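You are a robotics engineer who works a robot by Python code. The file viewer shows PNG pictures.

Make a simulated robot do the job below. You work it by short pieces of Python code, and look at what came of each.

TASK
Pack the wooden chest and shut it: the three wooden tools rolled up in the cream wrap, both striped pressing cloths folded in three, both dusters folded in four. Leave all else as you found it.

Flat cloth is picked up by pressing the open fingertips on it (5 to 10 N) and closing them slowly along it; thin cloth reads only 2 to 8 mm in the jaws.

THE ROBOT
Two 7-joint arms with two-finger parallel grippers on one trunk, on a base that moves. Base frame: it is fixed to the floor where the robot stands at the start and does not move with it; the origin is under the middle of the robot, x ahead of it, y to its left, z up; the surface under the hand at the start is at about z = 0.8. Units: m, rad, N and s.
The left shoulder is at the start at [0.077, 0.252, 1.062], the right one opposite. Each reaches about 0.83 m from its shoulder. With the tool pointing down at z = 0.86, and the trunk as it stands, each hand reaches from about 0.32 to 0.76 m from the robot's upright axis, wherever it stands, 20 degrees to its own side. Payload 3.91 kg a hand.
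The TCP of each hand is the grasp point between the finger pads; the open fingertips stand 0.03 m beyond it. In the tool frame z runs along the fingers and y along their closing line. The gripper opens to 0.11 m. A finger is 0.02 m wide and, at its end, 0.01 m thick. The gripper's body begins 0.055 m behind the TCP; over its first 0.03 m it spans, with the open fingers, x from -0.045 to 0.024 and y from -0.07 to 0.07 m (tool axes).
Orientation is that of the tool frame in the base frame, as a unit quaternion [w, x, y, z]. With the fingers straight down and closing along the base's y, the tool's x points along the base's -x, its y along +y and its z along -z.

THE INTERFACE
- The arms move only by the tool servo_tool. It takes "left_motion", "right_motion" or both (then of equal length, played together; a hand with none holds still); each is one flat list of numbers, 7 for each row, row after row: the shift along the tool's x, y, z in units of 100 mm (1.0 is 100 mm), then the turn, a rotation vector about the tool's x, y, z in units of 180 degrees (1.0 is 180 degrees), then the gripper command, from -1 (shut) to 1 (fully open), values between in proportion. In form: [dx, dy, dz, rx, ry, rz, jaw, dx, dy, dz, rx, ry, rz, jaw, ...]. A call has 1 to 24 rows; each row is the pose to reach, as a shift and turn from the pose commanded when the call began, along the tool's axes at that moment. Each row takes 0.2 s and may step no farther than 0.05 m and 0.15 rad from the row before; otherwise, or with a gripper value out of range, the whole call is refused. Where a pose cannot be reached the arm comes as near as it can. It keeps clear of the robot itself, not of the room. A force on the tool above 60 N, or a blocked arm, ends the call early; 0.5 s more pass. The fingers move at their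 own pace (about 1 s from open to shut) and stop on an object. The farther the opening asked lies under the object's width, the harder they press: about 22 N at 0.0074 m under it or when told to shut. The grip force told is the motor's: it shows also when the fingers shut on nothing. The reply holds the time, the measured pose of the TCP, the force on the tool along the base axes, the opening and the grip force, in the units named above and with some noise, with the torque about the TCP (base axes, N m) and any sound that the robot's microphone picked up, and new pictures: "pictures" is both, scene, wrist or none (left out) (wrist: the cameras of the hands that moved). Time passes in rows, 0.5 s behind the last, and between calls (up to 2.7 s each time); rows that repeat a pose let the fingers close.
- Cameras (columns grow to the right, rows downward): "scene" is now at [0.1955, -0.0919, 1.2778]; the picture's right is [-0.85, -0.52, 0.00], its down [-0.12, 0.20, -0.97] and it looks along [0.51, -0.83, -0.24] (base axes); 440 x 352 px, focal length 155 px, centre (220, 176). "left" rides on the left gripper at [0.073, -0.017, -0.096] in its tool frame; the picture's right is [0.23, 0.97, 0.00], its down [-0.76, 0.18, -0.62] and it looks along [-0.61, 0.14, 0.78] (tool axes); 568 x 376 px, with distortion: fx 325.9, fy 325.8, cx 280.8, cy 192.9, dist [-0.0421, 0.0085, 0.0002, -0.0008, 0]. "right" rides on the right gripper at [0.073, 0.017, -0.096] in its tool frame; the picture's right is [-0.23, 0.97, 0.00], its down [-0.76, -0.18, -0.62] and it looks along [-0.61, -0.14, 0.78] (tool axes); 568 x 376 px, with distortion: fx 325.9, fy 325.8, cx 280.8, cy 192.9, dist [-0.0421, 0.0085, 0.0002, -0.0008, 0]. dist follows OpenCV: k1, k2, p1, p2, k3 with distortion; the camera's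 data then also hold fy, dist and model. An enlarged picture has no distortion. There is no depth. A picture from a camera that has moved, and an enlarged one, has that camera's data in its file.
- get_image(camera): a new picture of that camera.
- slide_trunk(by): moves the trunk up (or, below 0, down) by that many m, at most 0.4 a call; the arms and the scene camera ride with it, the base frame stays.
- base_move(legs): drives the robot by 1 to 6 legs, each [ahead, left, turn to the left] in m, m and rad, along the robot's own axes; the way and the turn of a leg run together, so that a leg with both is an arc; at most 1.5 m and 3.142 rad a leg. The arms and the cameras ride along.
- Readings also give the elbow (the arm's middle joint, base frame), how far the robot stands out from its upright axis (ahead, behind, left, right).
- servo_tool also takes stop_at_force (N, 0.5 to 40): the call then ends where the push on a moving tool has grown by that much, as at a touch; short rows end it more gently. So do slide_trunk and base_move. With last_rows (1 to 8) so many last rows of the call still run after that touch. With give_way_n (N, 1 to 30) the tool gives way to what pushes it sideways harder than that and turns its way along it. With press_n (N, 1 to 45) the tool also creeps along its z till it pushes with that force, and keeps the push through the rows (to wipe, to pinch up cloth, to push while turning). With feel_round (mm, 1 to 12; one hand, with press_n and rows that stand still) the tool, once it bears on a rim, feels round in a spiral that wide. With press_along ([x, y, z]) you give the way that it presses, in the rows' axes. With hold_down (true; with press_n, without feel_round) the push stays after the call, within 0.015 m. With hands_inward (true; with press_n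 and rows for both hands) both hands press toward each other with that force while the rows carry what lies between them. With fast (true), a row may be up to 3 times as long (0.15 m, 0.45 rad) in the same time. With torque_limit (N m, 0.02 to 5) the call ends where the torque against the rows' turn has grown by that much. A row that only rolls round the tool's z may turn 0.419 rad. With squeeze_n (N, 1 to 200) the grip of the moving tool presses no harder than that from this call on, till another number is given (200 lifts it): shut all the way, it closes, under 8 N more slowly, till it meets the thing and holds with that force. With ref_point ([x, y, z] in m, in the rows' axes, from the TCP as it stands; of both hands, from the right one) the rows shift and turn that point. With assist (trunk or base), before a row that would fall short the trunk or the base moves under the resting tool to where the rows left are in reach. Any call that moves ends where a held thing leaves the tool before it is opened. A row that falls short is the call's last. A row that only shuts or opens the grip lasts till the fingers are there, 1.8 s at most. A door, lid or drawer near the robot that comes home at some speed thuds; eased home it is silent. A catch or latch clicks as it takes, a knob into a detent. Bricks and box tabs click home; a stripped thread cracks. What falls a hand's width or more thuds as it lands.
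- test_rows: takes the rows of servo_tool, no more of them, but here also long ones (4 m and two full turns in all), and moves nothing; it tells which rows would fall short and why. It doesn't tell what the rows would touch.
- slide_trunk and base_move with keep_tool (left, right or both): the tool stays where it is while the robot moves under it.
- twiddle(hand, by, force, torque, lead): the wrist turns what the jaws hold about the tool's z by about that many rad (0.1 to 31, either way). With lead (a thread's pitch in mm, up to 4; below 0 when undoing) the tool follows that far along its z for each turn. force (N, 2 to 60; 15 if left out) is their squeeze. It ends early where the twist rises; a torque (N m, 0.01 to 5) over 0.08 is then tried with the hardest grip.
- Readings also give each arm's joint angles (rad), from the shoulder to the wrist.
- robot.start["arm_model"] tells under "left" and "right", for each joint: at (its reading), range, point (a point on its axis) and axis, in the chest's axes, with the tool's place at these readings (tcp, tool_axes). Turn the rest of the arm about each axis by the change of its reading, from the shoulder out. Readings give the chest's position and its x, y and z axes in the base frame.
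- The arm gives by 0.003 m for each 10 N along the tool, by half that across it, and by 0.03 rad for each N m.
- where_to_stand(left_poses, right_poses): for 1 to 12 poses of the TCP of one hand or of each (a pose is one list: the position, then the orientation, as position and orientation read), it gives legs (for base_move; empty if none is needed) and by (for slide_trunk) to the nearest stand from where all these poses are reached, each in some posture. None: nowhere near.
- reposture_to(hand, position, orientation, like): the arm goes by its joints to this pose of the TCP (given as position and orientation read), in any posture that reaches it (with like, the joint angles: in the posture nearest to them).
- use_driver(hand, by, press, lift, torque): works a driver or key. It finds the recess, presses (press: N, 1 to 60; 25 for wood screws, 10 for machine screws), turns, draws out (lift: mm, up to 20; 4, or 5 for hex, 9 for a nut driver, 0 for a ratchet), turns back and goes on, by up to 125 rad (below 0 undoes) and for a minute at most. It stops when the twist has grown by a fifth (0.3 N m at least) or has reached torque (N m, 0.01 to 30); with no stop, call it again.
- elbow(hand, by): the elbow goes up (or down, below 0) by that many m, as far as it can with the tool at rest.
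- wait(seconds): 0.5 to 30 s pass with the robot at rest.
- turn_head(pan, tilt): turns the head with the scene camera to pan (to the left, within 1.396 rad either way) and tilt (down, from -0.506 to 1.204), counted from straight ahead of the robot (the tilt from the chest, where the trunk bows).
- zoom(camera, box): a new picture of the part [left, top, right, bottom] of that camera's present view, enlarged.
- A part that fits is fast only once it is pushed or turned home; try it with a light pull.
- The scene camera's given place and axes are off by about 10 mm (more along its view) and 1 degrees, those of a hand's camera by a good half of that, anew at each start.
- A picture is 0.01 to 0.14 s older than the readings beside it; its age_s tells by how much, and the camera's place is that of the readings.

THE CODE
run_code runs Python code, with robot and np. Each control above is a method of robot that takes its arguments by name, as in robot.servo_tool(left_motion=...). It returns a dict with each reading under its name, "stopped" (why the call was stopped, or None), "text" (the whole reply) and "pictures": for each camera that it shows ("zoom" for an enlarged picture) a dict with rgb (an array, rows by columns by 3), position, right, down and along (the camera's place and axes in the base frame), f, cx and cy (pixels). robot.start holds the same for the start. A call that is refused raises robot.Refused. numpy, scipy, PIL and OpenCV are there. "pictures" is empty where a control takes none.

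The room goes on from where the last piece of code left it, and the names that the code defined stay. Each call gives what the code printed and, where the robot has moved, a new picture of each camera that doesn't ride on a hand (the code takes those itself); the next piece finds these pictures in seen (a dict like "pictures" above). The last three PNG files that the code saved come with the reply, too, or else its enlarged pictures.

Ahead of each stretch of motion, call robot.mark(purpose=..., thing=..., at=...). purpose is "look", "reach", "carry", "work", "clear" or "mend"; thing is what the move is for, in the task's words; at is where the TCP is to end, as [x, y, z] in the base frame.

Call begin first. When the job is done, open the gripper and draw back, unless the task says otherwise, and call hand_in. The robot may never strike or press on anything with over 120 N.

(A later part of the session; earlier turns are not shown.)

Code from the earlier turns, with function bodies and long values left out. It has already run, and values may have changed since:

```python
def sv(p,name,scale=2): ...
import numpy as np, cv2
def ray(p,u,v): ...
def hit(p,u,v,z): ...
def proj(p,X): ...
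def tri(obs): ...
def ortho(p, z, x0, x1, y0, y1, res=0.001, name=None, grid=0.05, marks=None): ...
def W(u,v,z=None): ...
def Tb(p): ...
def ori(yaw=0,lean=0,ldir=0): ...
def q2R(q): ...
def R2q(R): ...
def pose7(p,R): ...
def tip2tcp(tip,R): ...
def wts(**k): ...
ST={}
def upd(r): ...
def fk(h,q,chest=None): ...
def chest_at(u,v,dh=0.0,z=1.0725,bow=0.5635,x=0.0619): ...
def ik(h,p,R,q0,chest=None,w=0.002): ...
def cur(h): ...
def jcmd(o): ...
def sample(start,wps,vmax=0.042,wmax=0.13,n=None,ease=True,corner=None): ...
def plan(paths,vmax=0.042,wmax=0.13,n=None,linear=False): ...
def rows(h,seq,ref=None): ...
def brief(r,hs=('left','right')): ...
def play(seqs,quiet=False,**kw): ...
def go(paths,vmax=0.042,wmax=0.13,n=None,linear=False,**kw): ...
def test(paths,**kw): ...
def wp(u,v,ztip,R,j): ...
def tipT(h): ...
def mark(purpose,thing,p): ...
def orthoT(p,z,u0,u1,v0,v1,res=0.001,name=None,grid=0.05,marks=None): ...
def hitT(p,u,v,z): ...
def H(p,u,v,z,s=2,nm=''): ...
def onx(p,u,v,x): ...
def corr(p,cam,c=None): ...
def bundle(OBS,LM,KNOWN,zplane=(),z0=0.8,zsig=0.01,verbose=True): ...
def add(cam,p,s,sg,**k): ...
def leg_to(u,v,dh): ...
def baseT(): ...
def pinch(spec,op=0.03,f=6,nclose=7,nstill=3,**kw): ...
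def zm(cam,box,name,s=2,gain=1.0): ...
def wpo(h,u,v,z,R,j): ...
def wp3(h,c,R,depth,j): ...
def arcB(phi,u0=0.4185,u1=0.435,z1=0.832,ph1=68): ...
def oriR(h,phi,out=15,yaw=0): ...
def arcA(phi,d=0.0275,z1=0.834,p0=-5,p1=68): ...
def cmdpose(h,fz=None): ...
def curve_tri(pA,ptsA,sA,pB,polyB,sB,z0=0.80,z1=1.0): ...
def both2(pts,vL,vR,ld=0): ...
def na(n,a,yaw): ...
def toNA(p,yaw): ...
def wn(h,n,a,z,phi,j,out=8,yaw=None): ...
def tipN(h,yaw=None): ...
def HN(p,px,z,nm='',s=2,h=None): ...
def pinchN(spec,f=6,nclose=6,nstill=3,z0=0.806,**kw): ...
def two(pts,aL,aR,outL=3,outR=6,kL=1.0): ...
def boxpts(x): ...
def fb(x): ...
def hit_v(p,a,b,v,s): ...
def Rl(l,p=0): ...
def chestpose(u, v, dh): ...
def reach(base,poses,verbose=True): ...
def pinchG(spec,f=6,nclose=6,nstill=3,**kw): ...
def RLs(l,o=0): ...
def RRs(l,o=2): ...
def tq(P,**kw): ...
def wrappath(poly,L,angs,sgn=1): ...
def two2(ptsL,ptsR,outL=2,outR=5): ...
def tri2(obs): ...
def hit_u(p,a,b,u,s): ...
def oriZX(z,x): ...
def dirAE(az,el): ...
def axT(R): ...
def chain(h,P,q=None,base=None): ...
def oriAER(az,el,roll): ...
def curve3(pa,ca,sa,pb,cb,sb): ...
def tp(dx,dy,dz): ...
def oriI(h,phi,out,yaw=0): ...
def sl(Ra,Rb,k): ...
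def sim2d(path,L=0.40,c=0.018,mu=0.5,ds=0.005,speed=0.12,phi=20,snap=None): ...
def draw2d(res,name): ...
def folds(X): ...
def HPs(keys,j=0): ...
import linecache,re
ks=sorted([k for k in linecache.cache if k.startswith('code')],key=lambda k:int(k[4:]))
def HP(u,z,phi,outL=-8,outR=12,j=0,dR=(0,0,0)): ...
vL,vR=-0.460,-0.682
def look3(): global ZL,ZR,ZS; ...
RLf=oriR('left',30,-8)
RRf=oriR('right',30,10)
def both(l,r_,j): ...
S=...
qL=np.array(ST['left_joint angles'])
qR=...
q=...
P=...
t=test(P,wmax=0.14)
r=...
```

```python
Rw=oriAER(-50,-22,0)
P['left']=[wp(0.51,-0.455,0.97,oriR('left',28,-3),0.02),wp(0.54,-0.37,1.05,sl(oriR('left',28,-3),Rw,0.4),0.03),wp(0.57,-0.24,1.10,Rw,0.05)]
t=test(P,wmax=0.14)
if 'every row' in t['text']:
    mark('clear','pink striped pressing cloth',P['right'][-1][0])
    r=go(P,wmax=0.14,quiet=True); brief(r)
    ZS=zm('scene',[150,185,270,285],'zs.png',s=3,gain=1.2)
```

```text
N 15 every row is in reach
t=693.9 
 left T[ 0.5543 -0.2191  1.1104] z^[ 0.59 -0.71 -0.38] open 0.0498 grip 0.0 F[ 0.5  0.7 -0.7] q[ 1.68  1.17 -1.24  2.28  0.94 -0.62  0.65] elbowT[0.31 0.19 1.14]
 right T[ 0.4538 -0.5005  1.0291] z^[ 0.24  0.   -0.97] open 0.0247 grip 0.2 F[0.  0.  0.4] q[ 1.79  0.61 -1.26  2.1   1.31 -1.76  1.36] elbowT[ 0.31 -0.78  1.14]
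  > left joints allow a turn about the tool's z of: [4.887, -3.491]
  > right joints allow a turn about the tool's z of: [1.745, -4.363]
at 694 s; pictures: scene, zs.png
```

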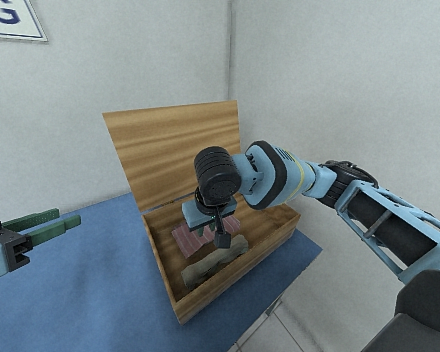

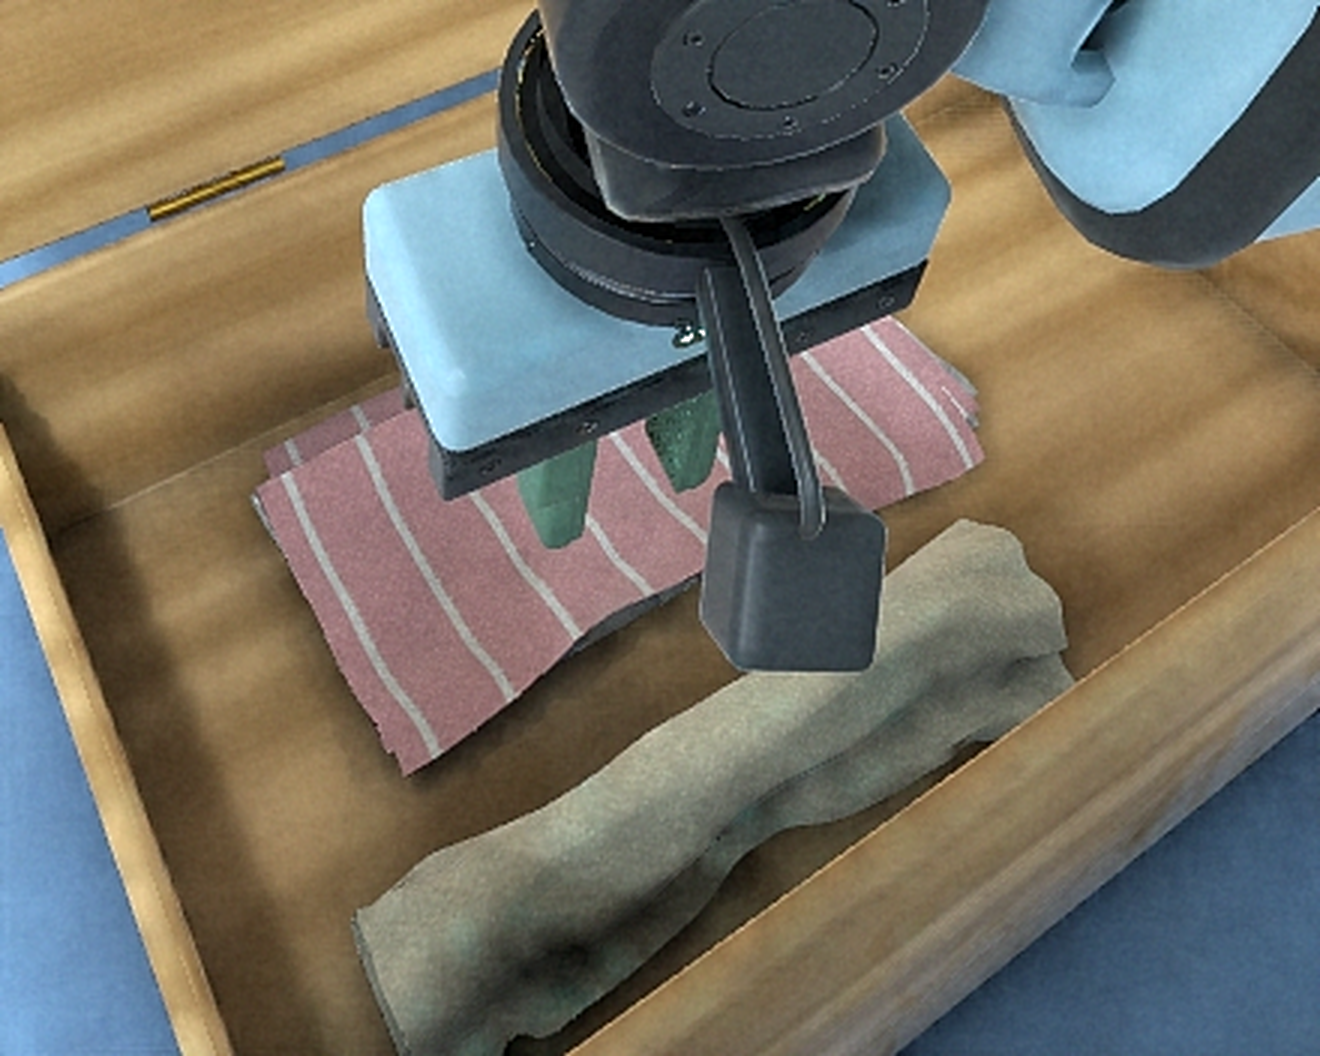

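```python
lg=leg_to(-0.07,0.31,0); print(lg)
mark('reach','yellow duster',W(0.38,0.19,1.03))
r=upd(robot.base_move(legs=[lg])); print(r['stopped'],baseT()); brief(r)
r=upd(robot.turn_head(pan=0.0,tilt=0.6))
PS=corr(r['pictures']['scene'],'scene'); sv(PS,'s.png',2.5)
ZR=zm('right',[0,0,568,376],'zr.png',2,1.1)
```

```text
[-0.1464946503984343, 0.6166593929691787, 0.14723108704458407]
None (array([-0.067,  0.309]), 0.5)
t=699.9 
 left T[0.4308 0.4879 1.1104] z^[ 0.69 -0.61 -0.38] open 0.0498 grip 0.0 F[ 0.1  0.7 -0.9] q[ 1.68  1.17 -1.24  2.28  0.94 -0.62  0.64] elbowT[0.13 0.86 1.15]
 right T[0.3737 0.1948 1.0292] z^[ 0.24  0.04 -0.97] open 0.0247 grip 0.1 F[-0.5 -0.1  0.5] q[ 1.79  0.61 -1.26  2.1   1.31 -1.76  1.36] elbowT[ 0.27 -0.1   1.14]
at 701 s; pictures: scene, s.png, zr.png
```

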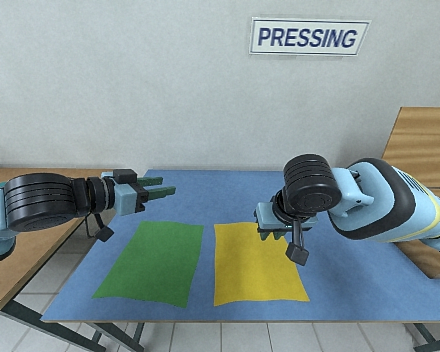

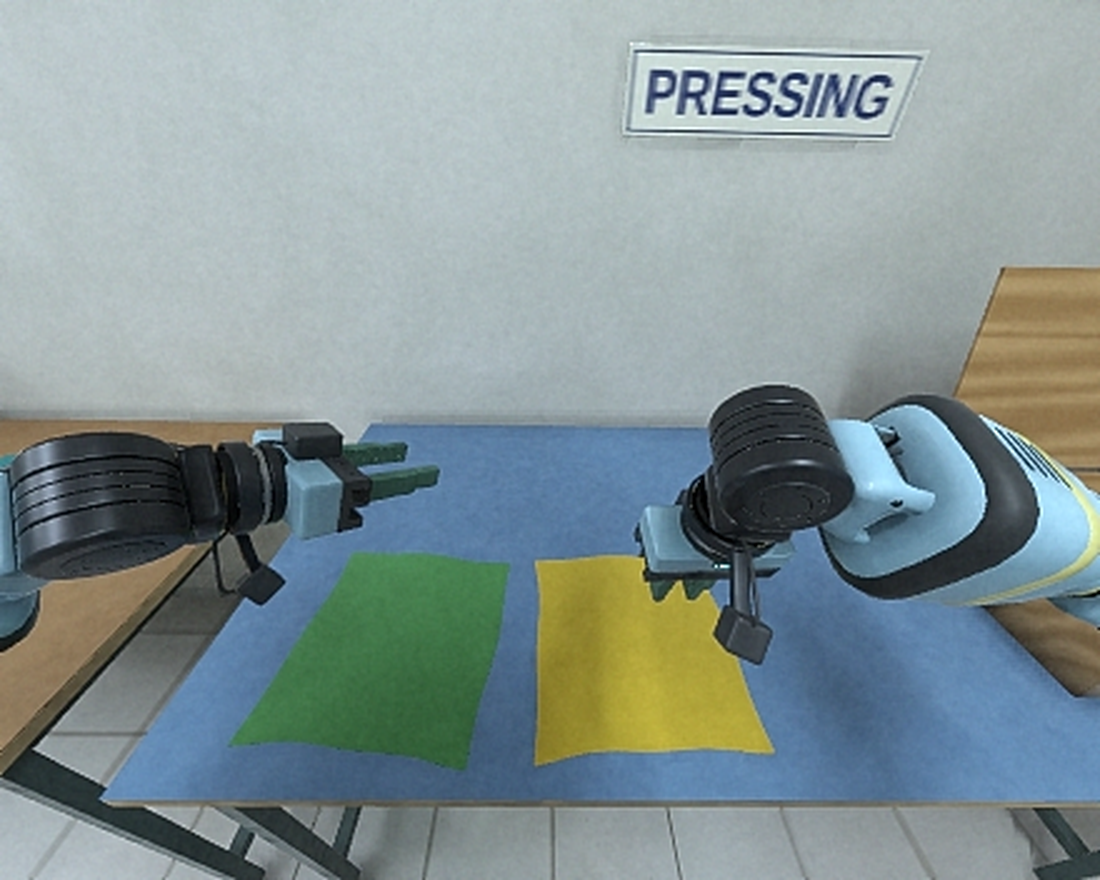

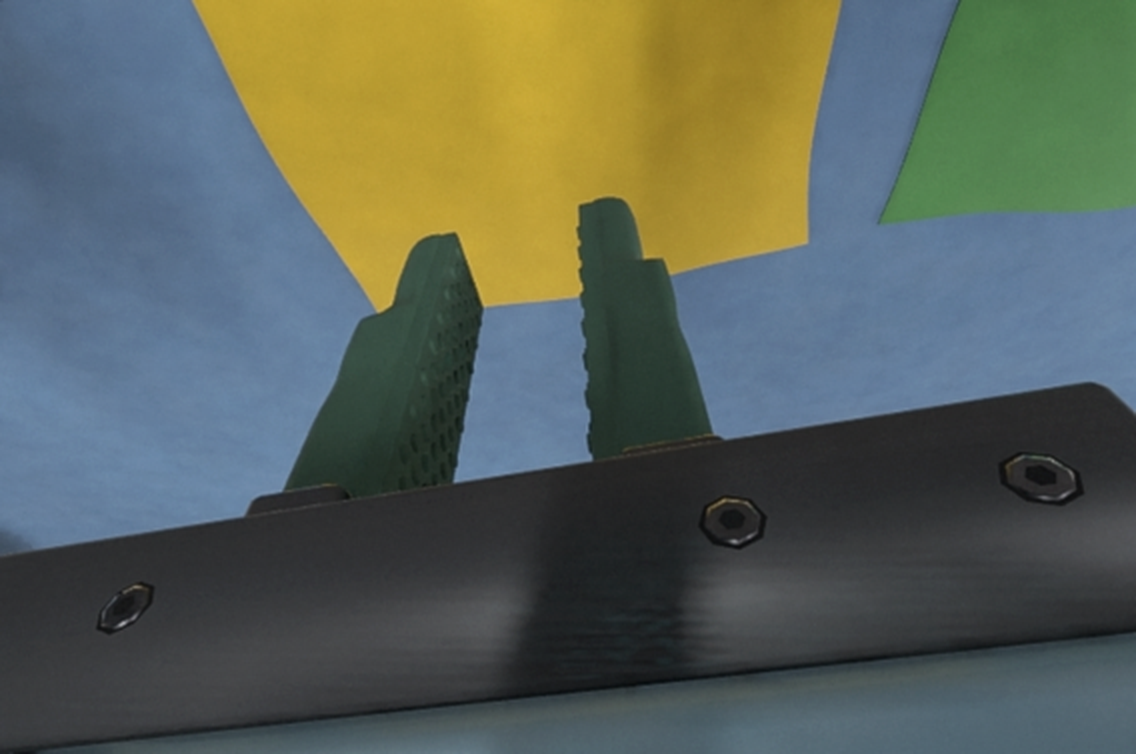

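```python
ZS=zm('scene',[200,240,330,330],'zs.png',s=3,gain=1.1)
for nm,px in [('NL',(535,767)),('NR',(775,752)),('mid',(655,752)),('FL',(536,561))]: H(PS,px[0],px[1],0.802,2.5,nm)
for nm,px in [('FL',(808,243)),('FR',(378,312))]: H(ZR,px[0],px[1],0.806,2,'R '+nm)
for k in ks:
    src=''.join(linecache.cache[k][2])
    if 'pinchG(' in src and 'def pinchG' not in src: last=(k,src)
print(last[0],last[1][:1500])
```

```text
NL [0.2838 0.3415 0.802 ]
NR [0.3034 0.0613 0.802 ]
mid [0.3005 0.2023 0.802 ]
FL [0.5666 0.3532 0.802 ]
R FL [0.5709 0.3479 0.806 ]
R FR [0.5686 0.0699 0.806 ]
code229 RD=ori(-55)
r=go({'right':[wp(0.688,0.1085,0.816,RD,0.032),wp(0.6913,0.109,0.809,RD,0.032)]},vmax=0.008,quiet=True); brief(r,('right',))
r=pinchG({'right':(0.6913,0.109,RD,0.032,(0,0))},f=7,nstill=4,nclose=9)
print(tipT('right'))
ZR=zm('right',[150,20,380,210],'zr.png',2,1.2)
at 701 s; pictures: zs.png
```

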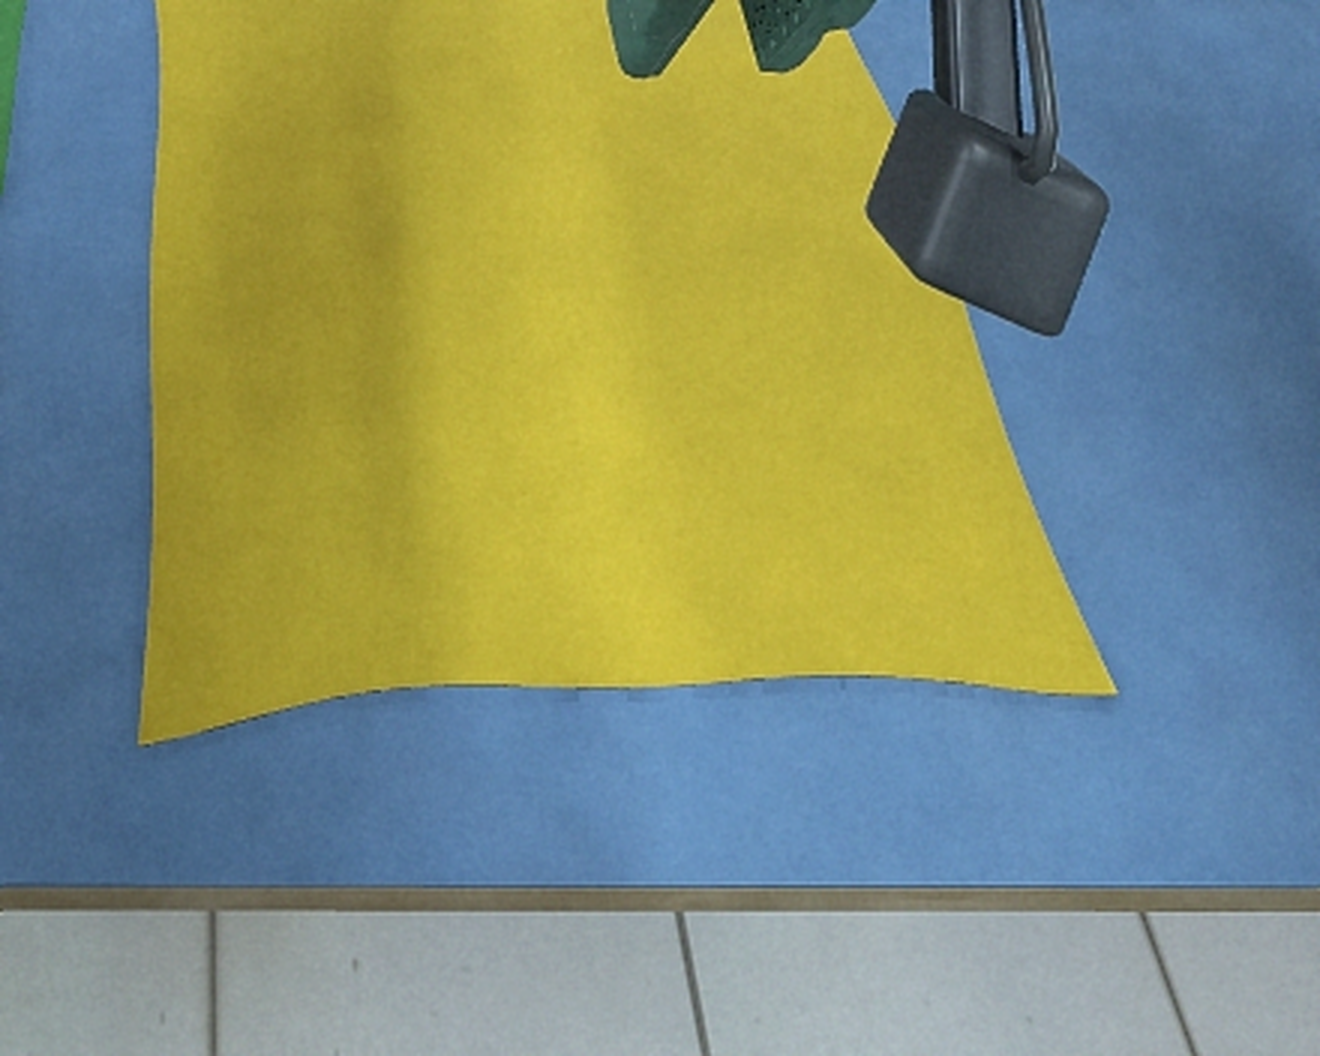

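```python
RP=ori(2,14,182); print(axT(RP))
mark('reach','yellow duster',wp(0.32,0.199,0.807,RP,0)[0])
r=go({'right':[wp(0.315,0.199,0.885,RP,0.032)]},vmax=0.035)
ZR=zm('right',[0,0,568,376],'zr.png',2,1.1)
```

```text
[[-0.97 -0.03 -0.24]
 [-0.03  1.   -0.  ]
 [ 0.24  0.01 -0.97]]
t=702.4 
 right T[0.3076 0.199  0.9143] z^[ 0.24  0.01 -0.97] open 0.0317 grip 0.0 F[-0.6 -0.1  0.5] q[ 1.57  0.63 -1.46  2.29  1.01 -1.69  1.57] elbowT[ 0.25 -0.11  1.07]
  > right joints allow a turn about the tool's z of: [1.571, -5.061]
 rows 4 err 0.0004
at 702 s; pictures: scene, zr.png
```

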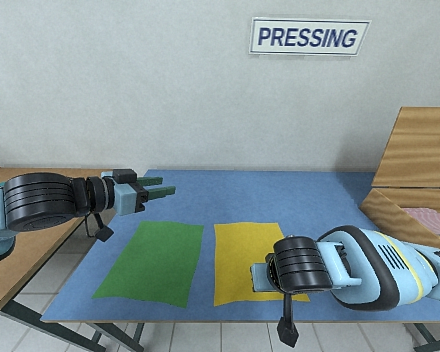

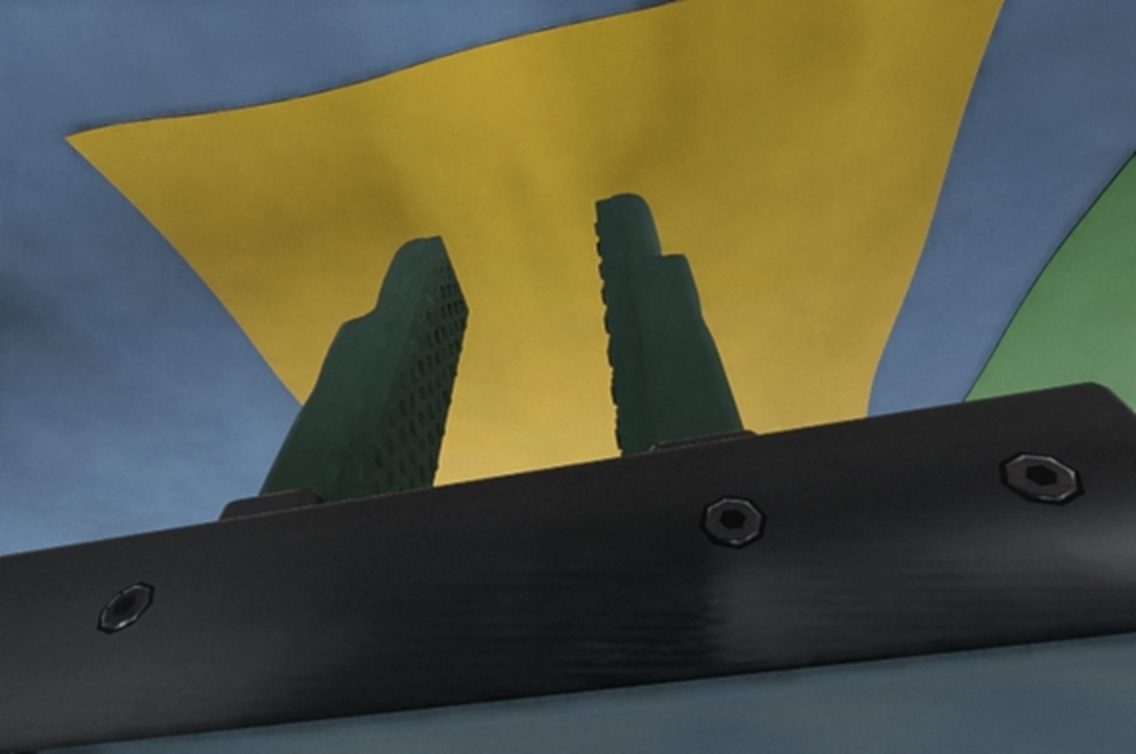

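```python
for nm,px in [('NR',(66,135)),('edge',(500,41)),('edge',(560,27)),('left side',(1004,0)),('left side',(945,180)),('right side',(160,232)),('right side',(240,325)),('left side',(905,305))]: H(ZR,px[0],px[1],0.807,2,'R '+nm)
for nm,px in [('tip a',(440,237)),('tip b',(597,202))]: H(ZR,px[0],px[1],0.8826,2,nm)
print(tipT('right'))
```

```text
R NR [0.302  0.0628 0.807 ]
R edge [0.3031 0.196  0.807 ]
R edge [0.3029 0.2129 0.807 ]
R left side [0.3216 0.3338 0.807 ]
R left side [0.3803 0.3351 0.807 ]
R right side [0.3396 0.0652 0.807 ]
R right side [0.3878 0.0646 0.807 ]
R left side [0.4439 0.3371 0.807 ]
tip a [0.3062 0.1821 0.8826]
tip b [0.3051 0.2156 0.8826]
[0.31491118 0.19923765 0.88521188]
at 702 s; pictures: none, as the robot has not moved
```

```python
pa=[float(a) for a in RP.inv().apply([0,0,-1])]
r=go({'right':[wp(0.318,0.2005,0.83,RP,0.032),wp(0.319,0.2005,0.8115,RP,0.032)]},vmax=0.02,quiet=True); brief(r,('right',))
r=pinchG({'right':(0.319,0.2005,RP,0.032,(0,0))},f=7,nstill=4,nclose=9,press_along=pa,squeeze_n=200)
print(tipT('right'))
ZR=zm('right',[120,0,420,220],'zr.png',2,1.2)
```

```text
t=703.5 
 right T[0.3122 0.2003 0.84  ] z^[ 0.24  0.01 -0.97] open 0.0317 grip 0.0 F[-0.4 -0.2  0.6] q[ 1.44  0.62 -1.55  2.17  0.82 -1.56  1.51] elbowT[ 0.23 -0.11  1.04]
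  > right joints allow a turn about the tool's z of: [2.094, -5.061]
t=708.5 
 right T[0.3114 0.2002 0.835 ] z^[ 0.25  0.01 -0.97] open 0.0000 grip 17.9 F[-1.  -0.8  7.8] q[ 1.43  0.62 -1.55  2.17  0.8  -1.56  1.52] elbowT[ 0.23 -0.11  1.03]
  > right joints allow a turn about the tool's z of: [2.618, -5.061]
 rows 14 err 0.0050
[0.3188026  0.2005768  0.80592471]
at 709 s; pictures: scene, zr.png
```

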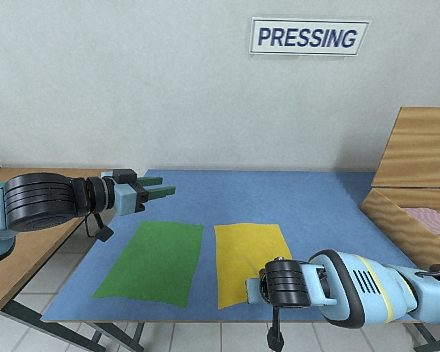

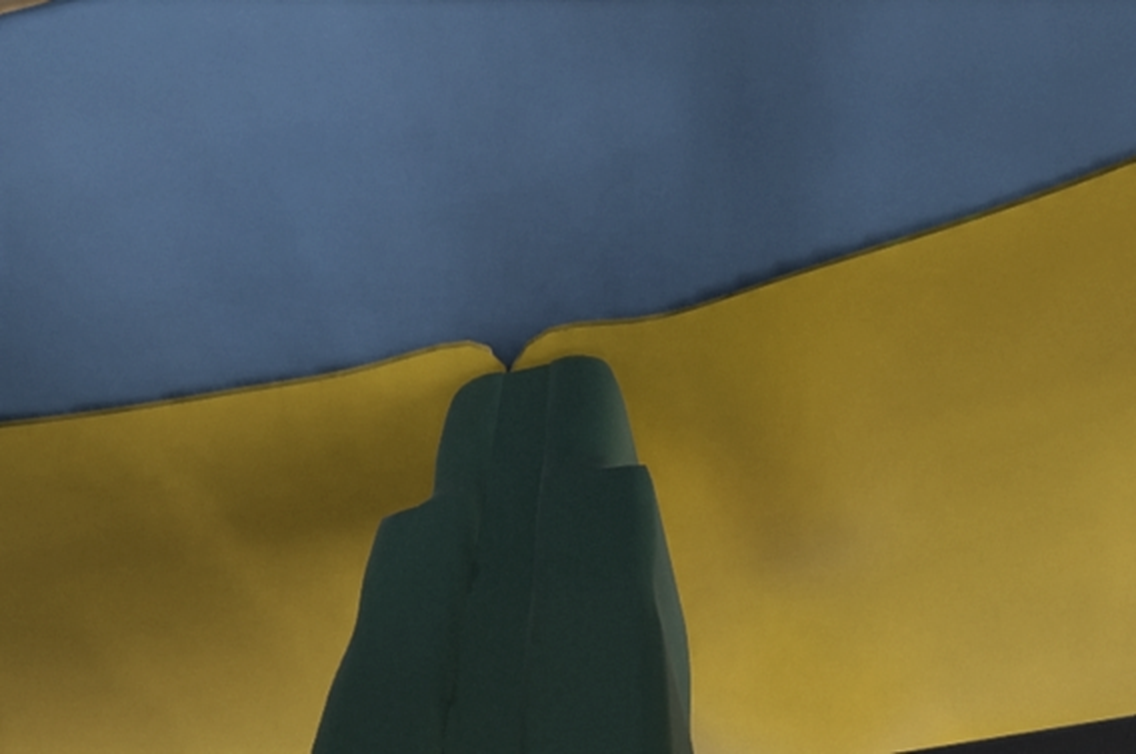

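```python
p=robot.get_image(camera='left')['pictures']['left']; sv(p,'b.png',2)
ZS=zm('scene',[205,235,315,330],'zs.png',s=3,gain=1.1)
ZR=zm('right',[220,75,300,135],'zr.png',2,1.5)
```

```text
at 709 s; pictures: b.png, zs.png, zr.png
```

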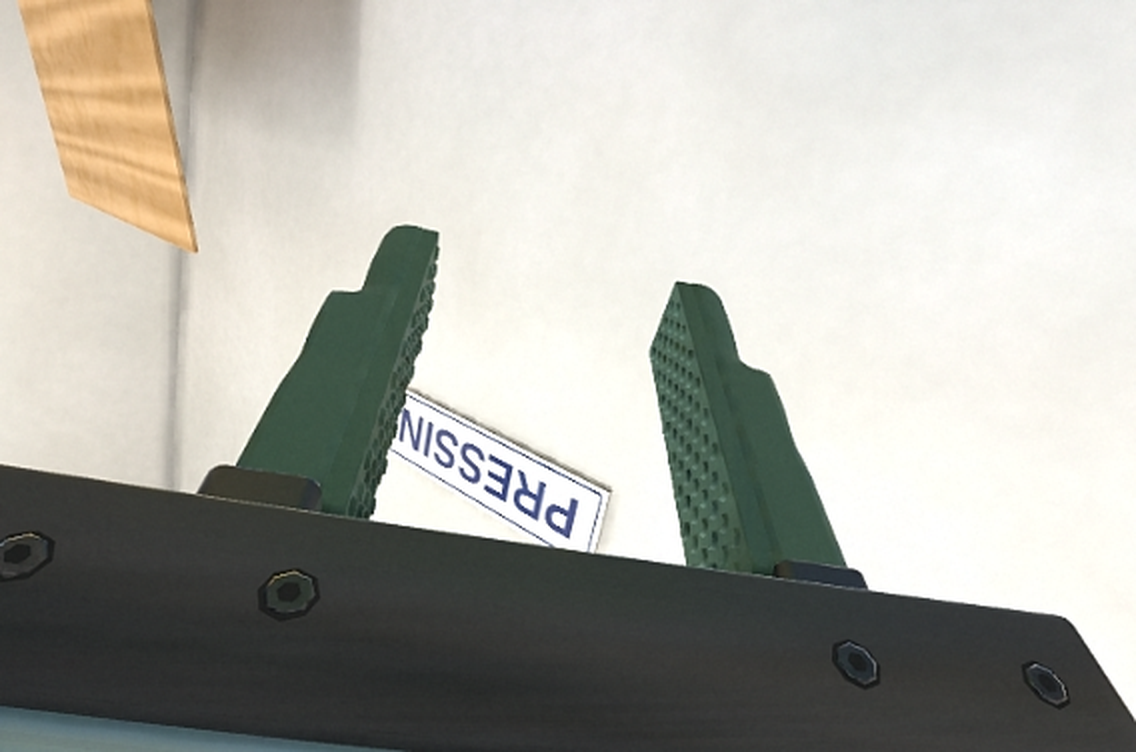

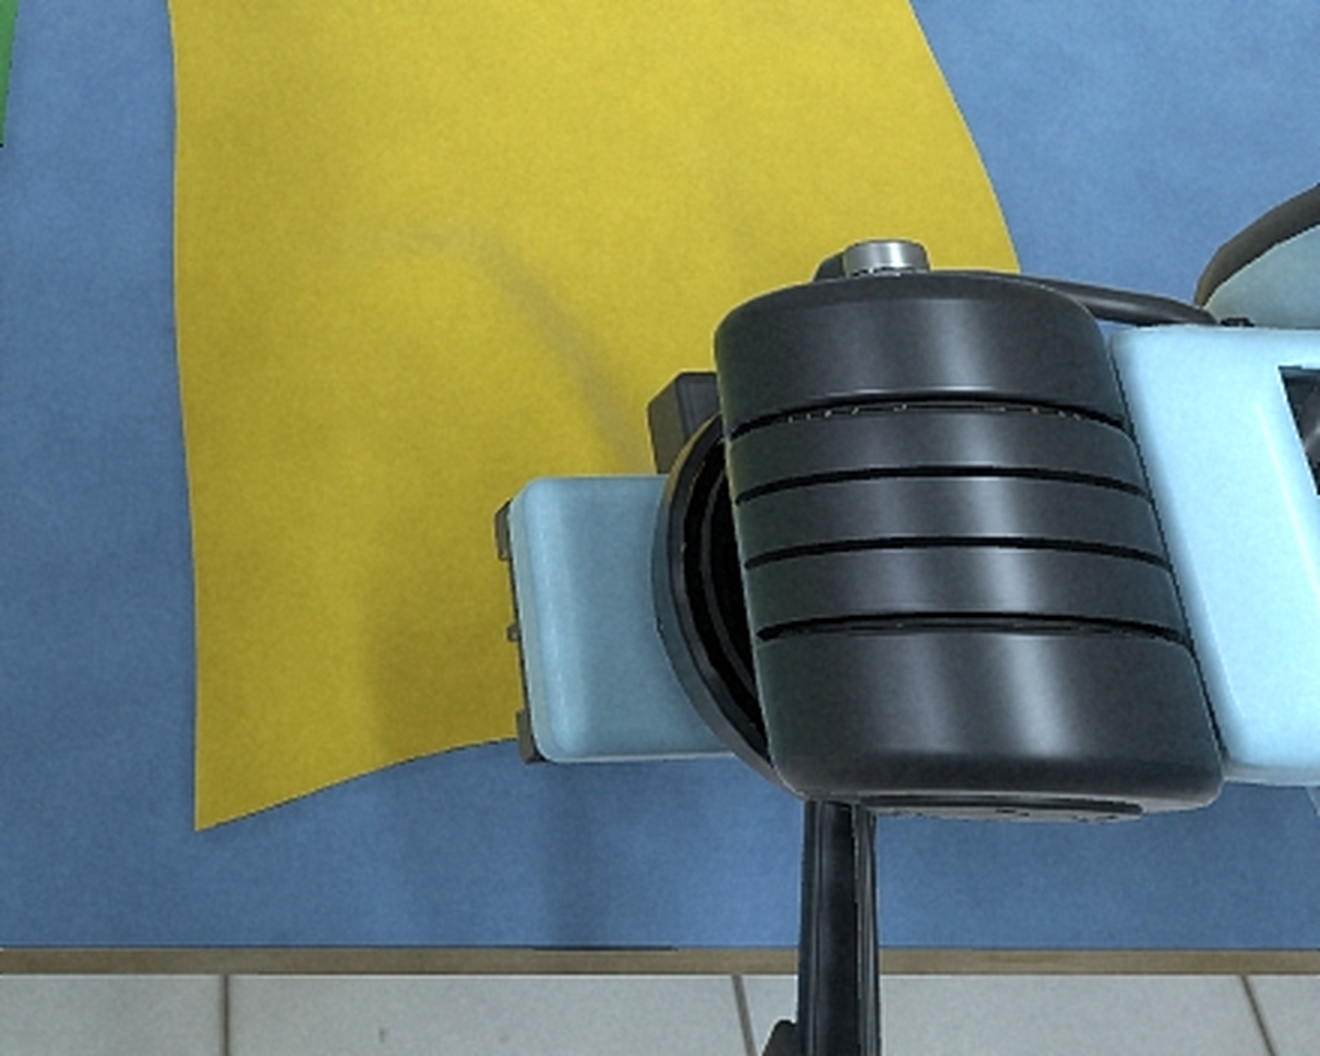

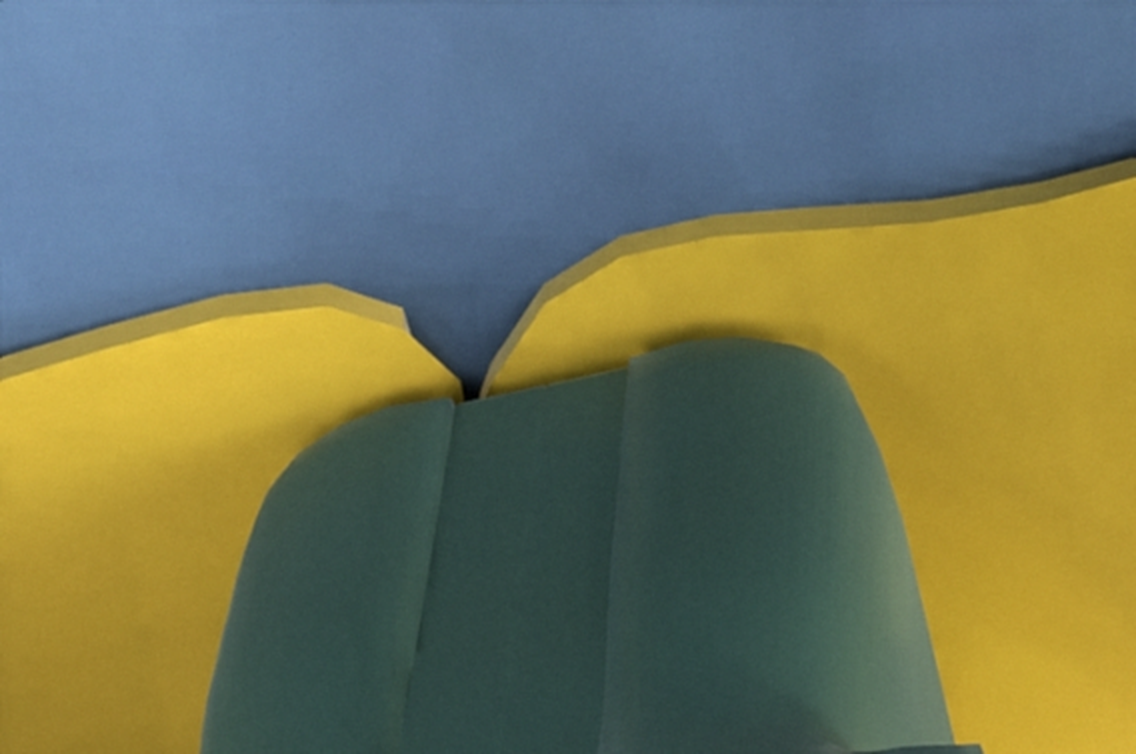

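```python
RU=ori(2)
mark('mend','yellow duster',wp(0.322,0.2005,0.83,RU,0)[0])
r=go({'right':[wp(0.318,0.2005,0.815,RP,0),wp(0.320,0.2005,0.832,RU,0.034)]},vmax=0.01,wmax=0.1)
ZR=zm('right',[120,0,420,220],'zr.png',2,1.2)
ZS=zm('scene',[205,235,315,330],'zs.png',s=3,gain=1.1)
```

```text
t=710.3 
 right T[0.3205 0.1994 0.859 ] z^[-0.01 -0.   -1.  ] open 0.0340 grip 0.1 F[-0.5 -0.2  0.3] q[ 1.48  0.59 -1.44  2.03  1.16 -1.62  1.38] elbowT[ 0.24 -0.1   1.05]
  > right joints allow a turn about the tool's z of: [1.745, -4.538]
 rows 4 err 0.0032
at 710 s; pictures: scene, zr.png, zs.png
```

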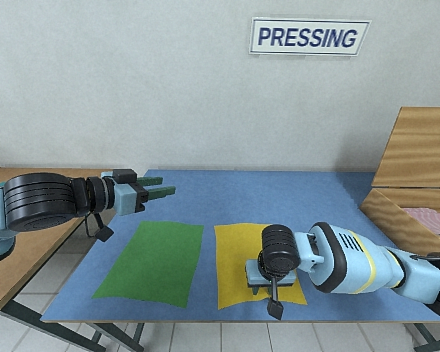

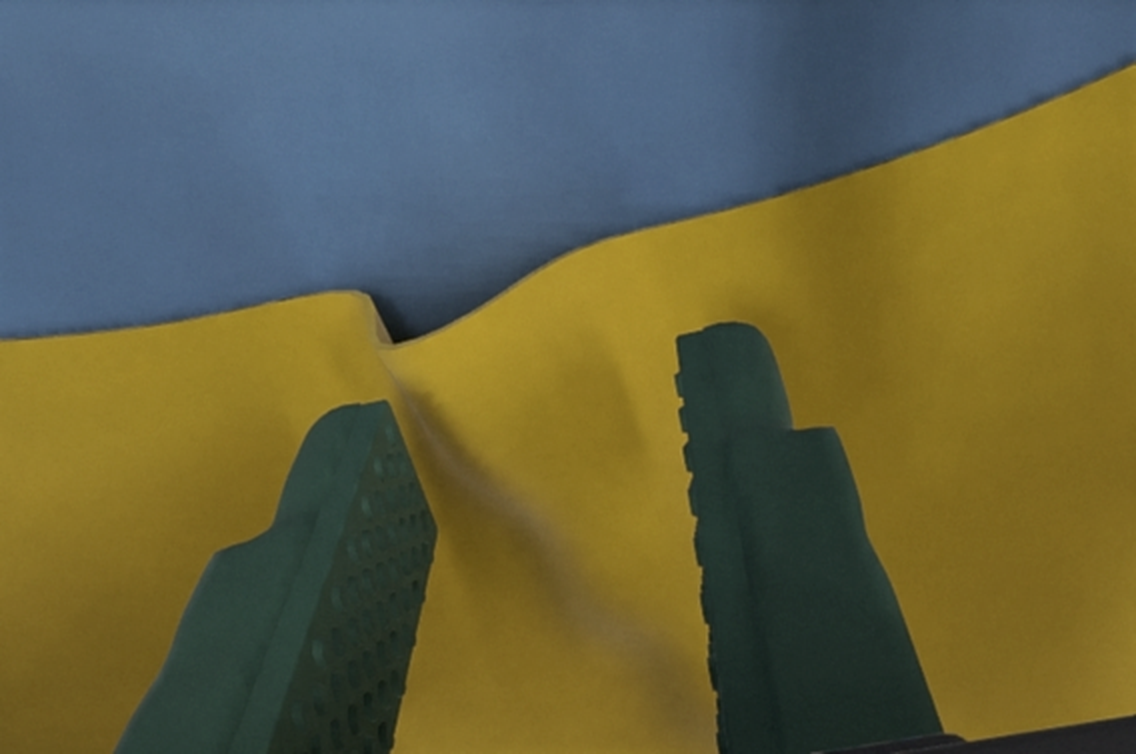

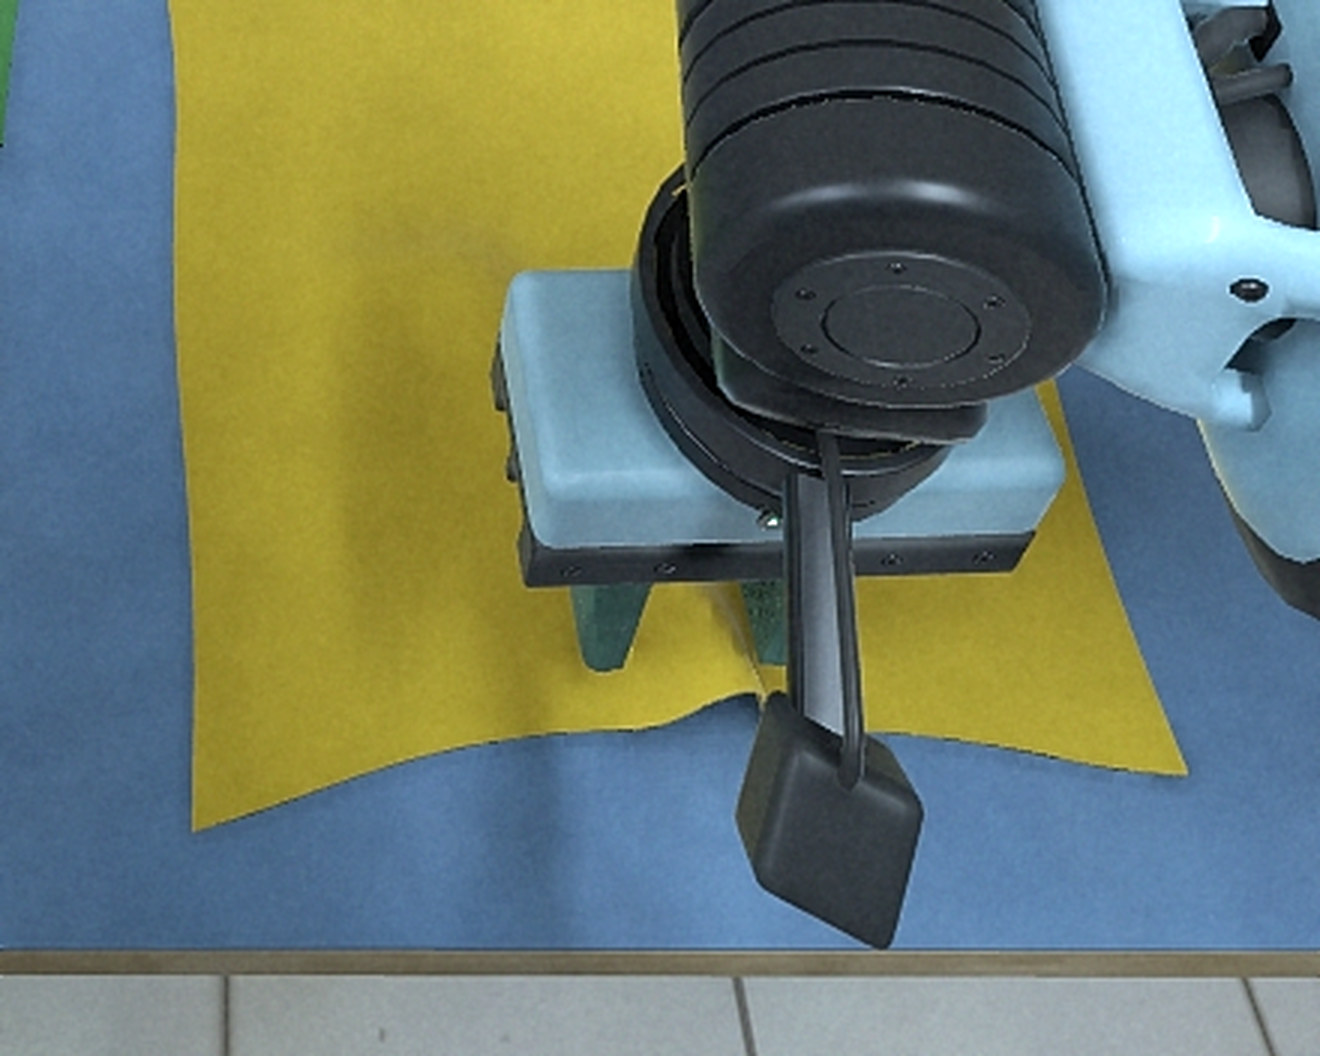

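```python
print('peak',*tri2([(ZR,392,345,2),(ZS,757,693,3)]))
print('left foot',*tri2([(ZR,600,241,2),(ZS,650,727,3)]))
for nm,px in [('right foot',(360,291)),('left foot',(600,241)),('e',(0,340)),('e',(1136,63))]: H(ZR,px[0],px[1],0.807,2,'R '+nm)
for z in (0.815,0.82,0.825): H(ZR,392,345,z,2,'peak'); H(ZR,470,480,z,2,'ridge'); H(ZR,600,620,z,2,'ridge')
for nm,px in [('NL',(193,831)),('NR',(1187,774)),('left foot',(650,727))]: H(ZS,px[0],px[1],0.802,3,nm)
for nm,px in [('tip a',(386,401)),('tip b',(678,337))]: H(ZR,px[0],px[1],tipT('right')[2],2,nm)
print(tipT('right'))
```

```text
peak [0.273  0.2099 0.9153] [0.0017, 0.0017]
left foot [0.3079 0.2075 0.7877] [0.0021, 0.0021]
R right foot [0.3044 0.1761 0.807 ]
R left foot [0.3041 0.2087 0.807 ]
R e [0.3016 0.1255 0.807 ]
R e [0.296  0.2745 0.807 ]
peak [0.3095 0.1803 0.815 ]
ridge [0.3305 0.1849 0.815 ]
ridge [0.358  0.1982 0.815 ]
peak [0.3077 0.1816 0.82  ]
ridge [0.3279 0.1862 0.82  ]
ridge [0.3544 0.1989 0.82  ]
peak [0.3058 0.183  0.825 ]
ridge [0.3253 0.1874 0.825 ]
ridge [0.3508 0.1997 0.825 ]
NL [0.2776 0.3301 0.802 ]
NR [0.2943 0.0734 0.802 ]
left foot [0.3014 0.2108 0.802 ]
tip a [0.311  0.1813 0.829 ]
tip b [0.3097 0.217  0.829 ]
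[0.32034177 0.19928268 0.82900078]
at 710 s; pictures: none, as the robot has not moved
```

```python
mark('reach','yellow duster',wp(0.319,0.200,0.806,RU,0)[0])
r=play({'right':[wp(0.319,0.196,0.828,RU,0.044),wp(0.319,0.196,0.820,RU,0.044),wp(0.319,0.196,0.8125,RU,0.044),wp(0.319,0.2005,0.8095,RU,0.044)]},quiet=True); brief(r,('right',))
r=pinchG({'right':(0.319,0.2005,RU,0.044,(0,0))},f=6,nstill=3,nclose=9)
print(tipT('right'))
ZR=zm('right',[120,0,420,220],'zr.png',2,1.2)
ZS=zm('scene',[205,235,315,330],'zs.png',s=3,gain=1.1)
```

```text
t=711.9 
 right T[0.3186 0.2008 0.8391] z^[ 0. -0. -1.] open 0.0441 grip 0.0 F[-0.2 -0.3  0.4] q[ 1.45  0.58 -1.46  2.01  1.11 -1.59  1.37] elbowT[ 0.24 -0.1   1.04]
  > right joints allow a turn about the tool's z of: [1.92, -4.538]
t=716.3 
 right T[0.3189 0.2001 0.8342] z^[ 0.  0. -1.] open 0.0104 grip 20.7 F[-0.5 -1.4  5.2] q[ 1.44  0.59 -1.46  2.    1.1  -1.58  1.35] elbowT[ 0.24 -0.1   1.04]
  > right joints allow a turn about the tool's z of: [1.92, -4.538]
 rows 13 err 0.0049
[0.31890643 0.20020307 0.80420012]
at 716 s; pictures: scene, zr.png, zs.png
```

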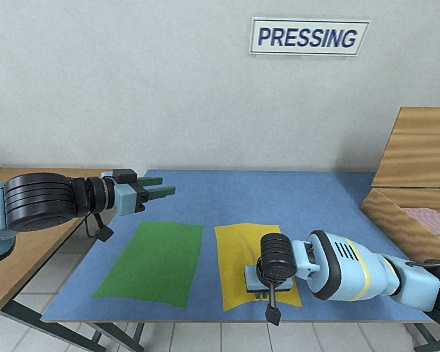

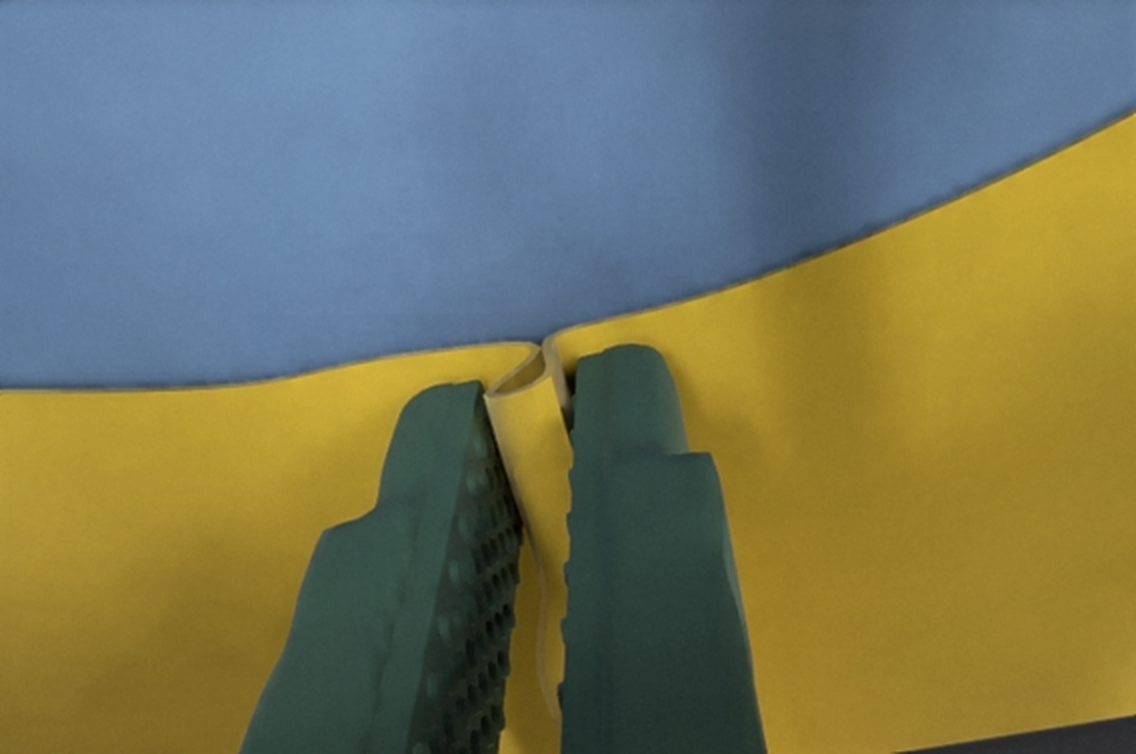

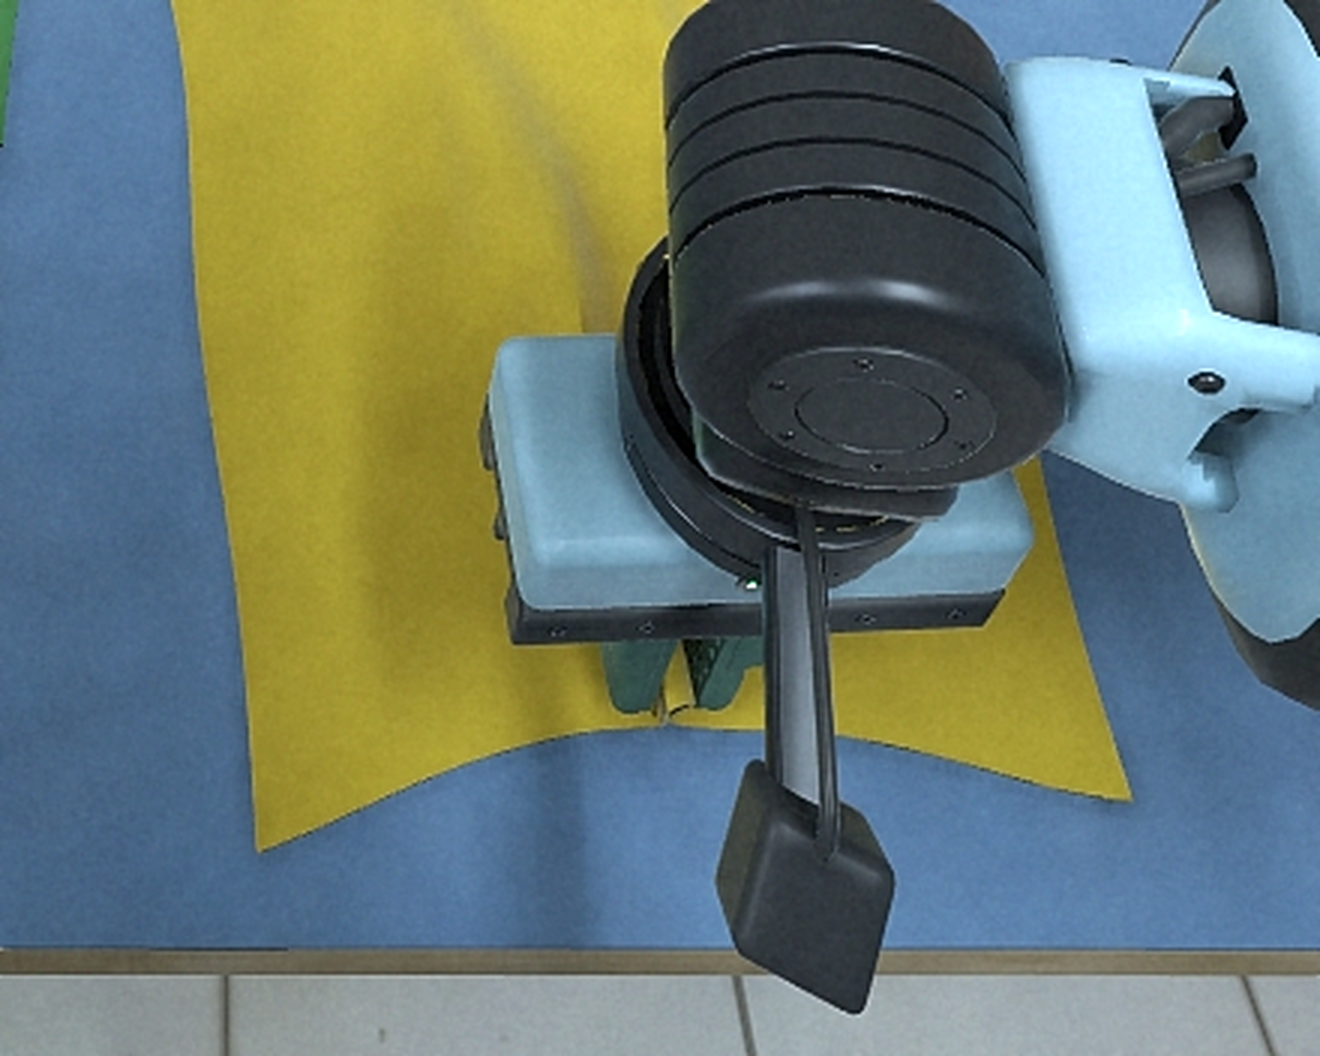

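```python
for nm,px in [('NL',(258,851)),('NR',(1131,800)),('c',(667,722))]: H(ZS,px[0],px[1],0.802,3,nm)
RM=ori(-45,14,135); print(axT(RM))
P={'right':[wp(0.325,0.2005,0.86,RU,0),wp(0.37,0.205,0.99,ori(-3,5,170),0),wp(0.45,0.225,1.14,ori(-25,10,150),0),wp(0.50,0.25,1.22,RM,0)]}
t=test(P,vmax=0.03); chain('right',P['right'])
if 'every row' in t['text']:
    mark('carry','yellow duster',P['right'][-1][0])
    r=go(P,vmax=0.03)
```

```text
NL [0.2739 0.3138 0.802 ]
NR [0.2885 0.0902 0.802 ]
c [0.3024 0.2061 0.802 ]
[[-0.69  0.69 -0.24]
 [ 0.71  0.71 -0.  ]
 [ 0.17 -0.17 -0.97]]
N 16 every row is in reach
right [ 1.53  0.59 -1.39  2.05  1.22 -1.67  1.38] 0.0 elb [ 0.25 -0.1   1.06] wr [0.33 0.2  1.08]
right [ 1.76  0.53 -1.24  1.99  1.41 -1.85  1.46] 0.0 elb [ 0.28 -0.08  1.13] wr [0.35 0.21 1.21]
right [ 2.1   0.31 -1.21  1.52  1.5  -2.01  1.62] 0.0 elb [ 0.3  -0.01  1.23] wr [0.42 0.24 1.36]
right [ 2.35  0.08 -1.37  1.    1.53 -2.01  1.69] 0.0 elb [0.29 0.06 1.31] wr [0.46 0.29 1.43]
t=720.3 
 right T[0.4964 0.2543 1.2463] z^[ 0.17 -0.17 -0.97] open 0.0106 grip 21.1 F[-0.7  0.1  0.8] q[ 2.47  0.09 -1.62  1.    1.76 -1.87  1.68] elbowT[0.27 0.06 1.34]
  > right joints allow a turn about the tool's z of: [1.396, -4.712]
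 rows 16 err 0.0033
at 721 s; pictures: scene
```

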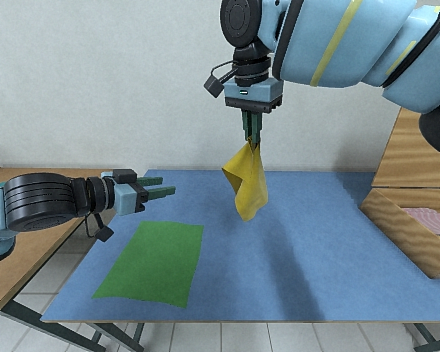

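```python
ZS=zm('scene',[170,110,330,270],'zs.png',s=3,gain=1.1)
ZR=zm('right',[0,0,568,376],'zr.png',2,1.1)
ZL=zm('left',[0,0,568,376],'zl.png',2,1.0)
```

```text
at 724 s; pictures: zs.png, zr.png, zl.png
```

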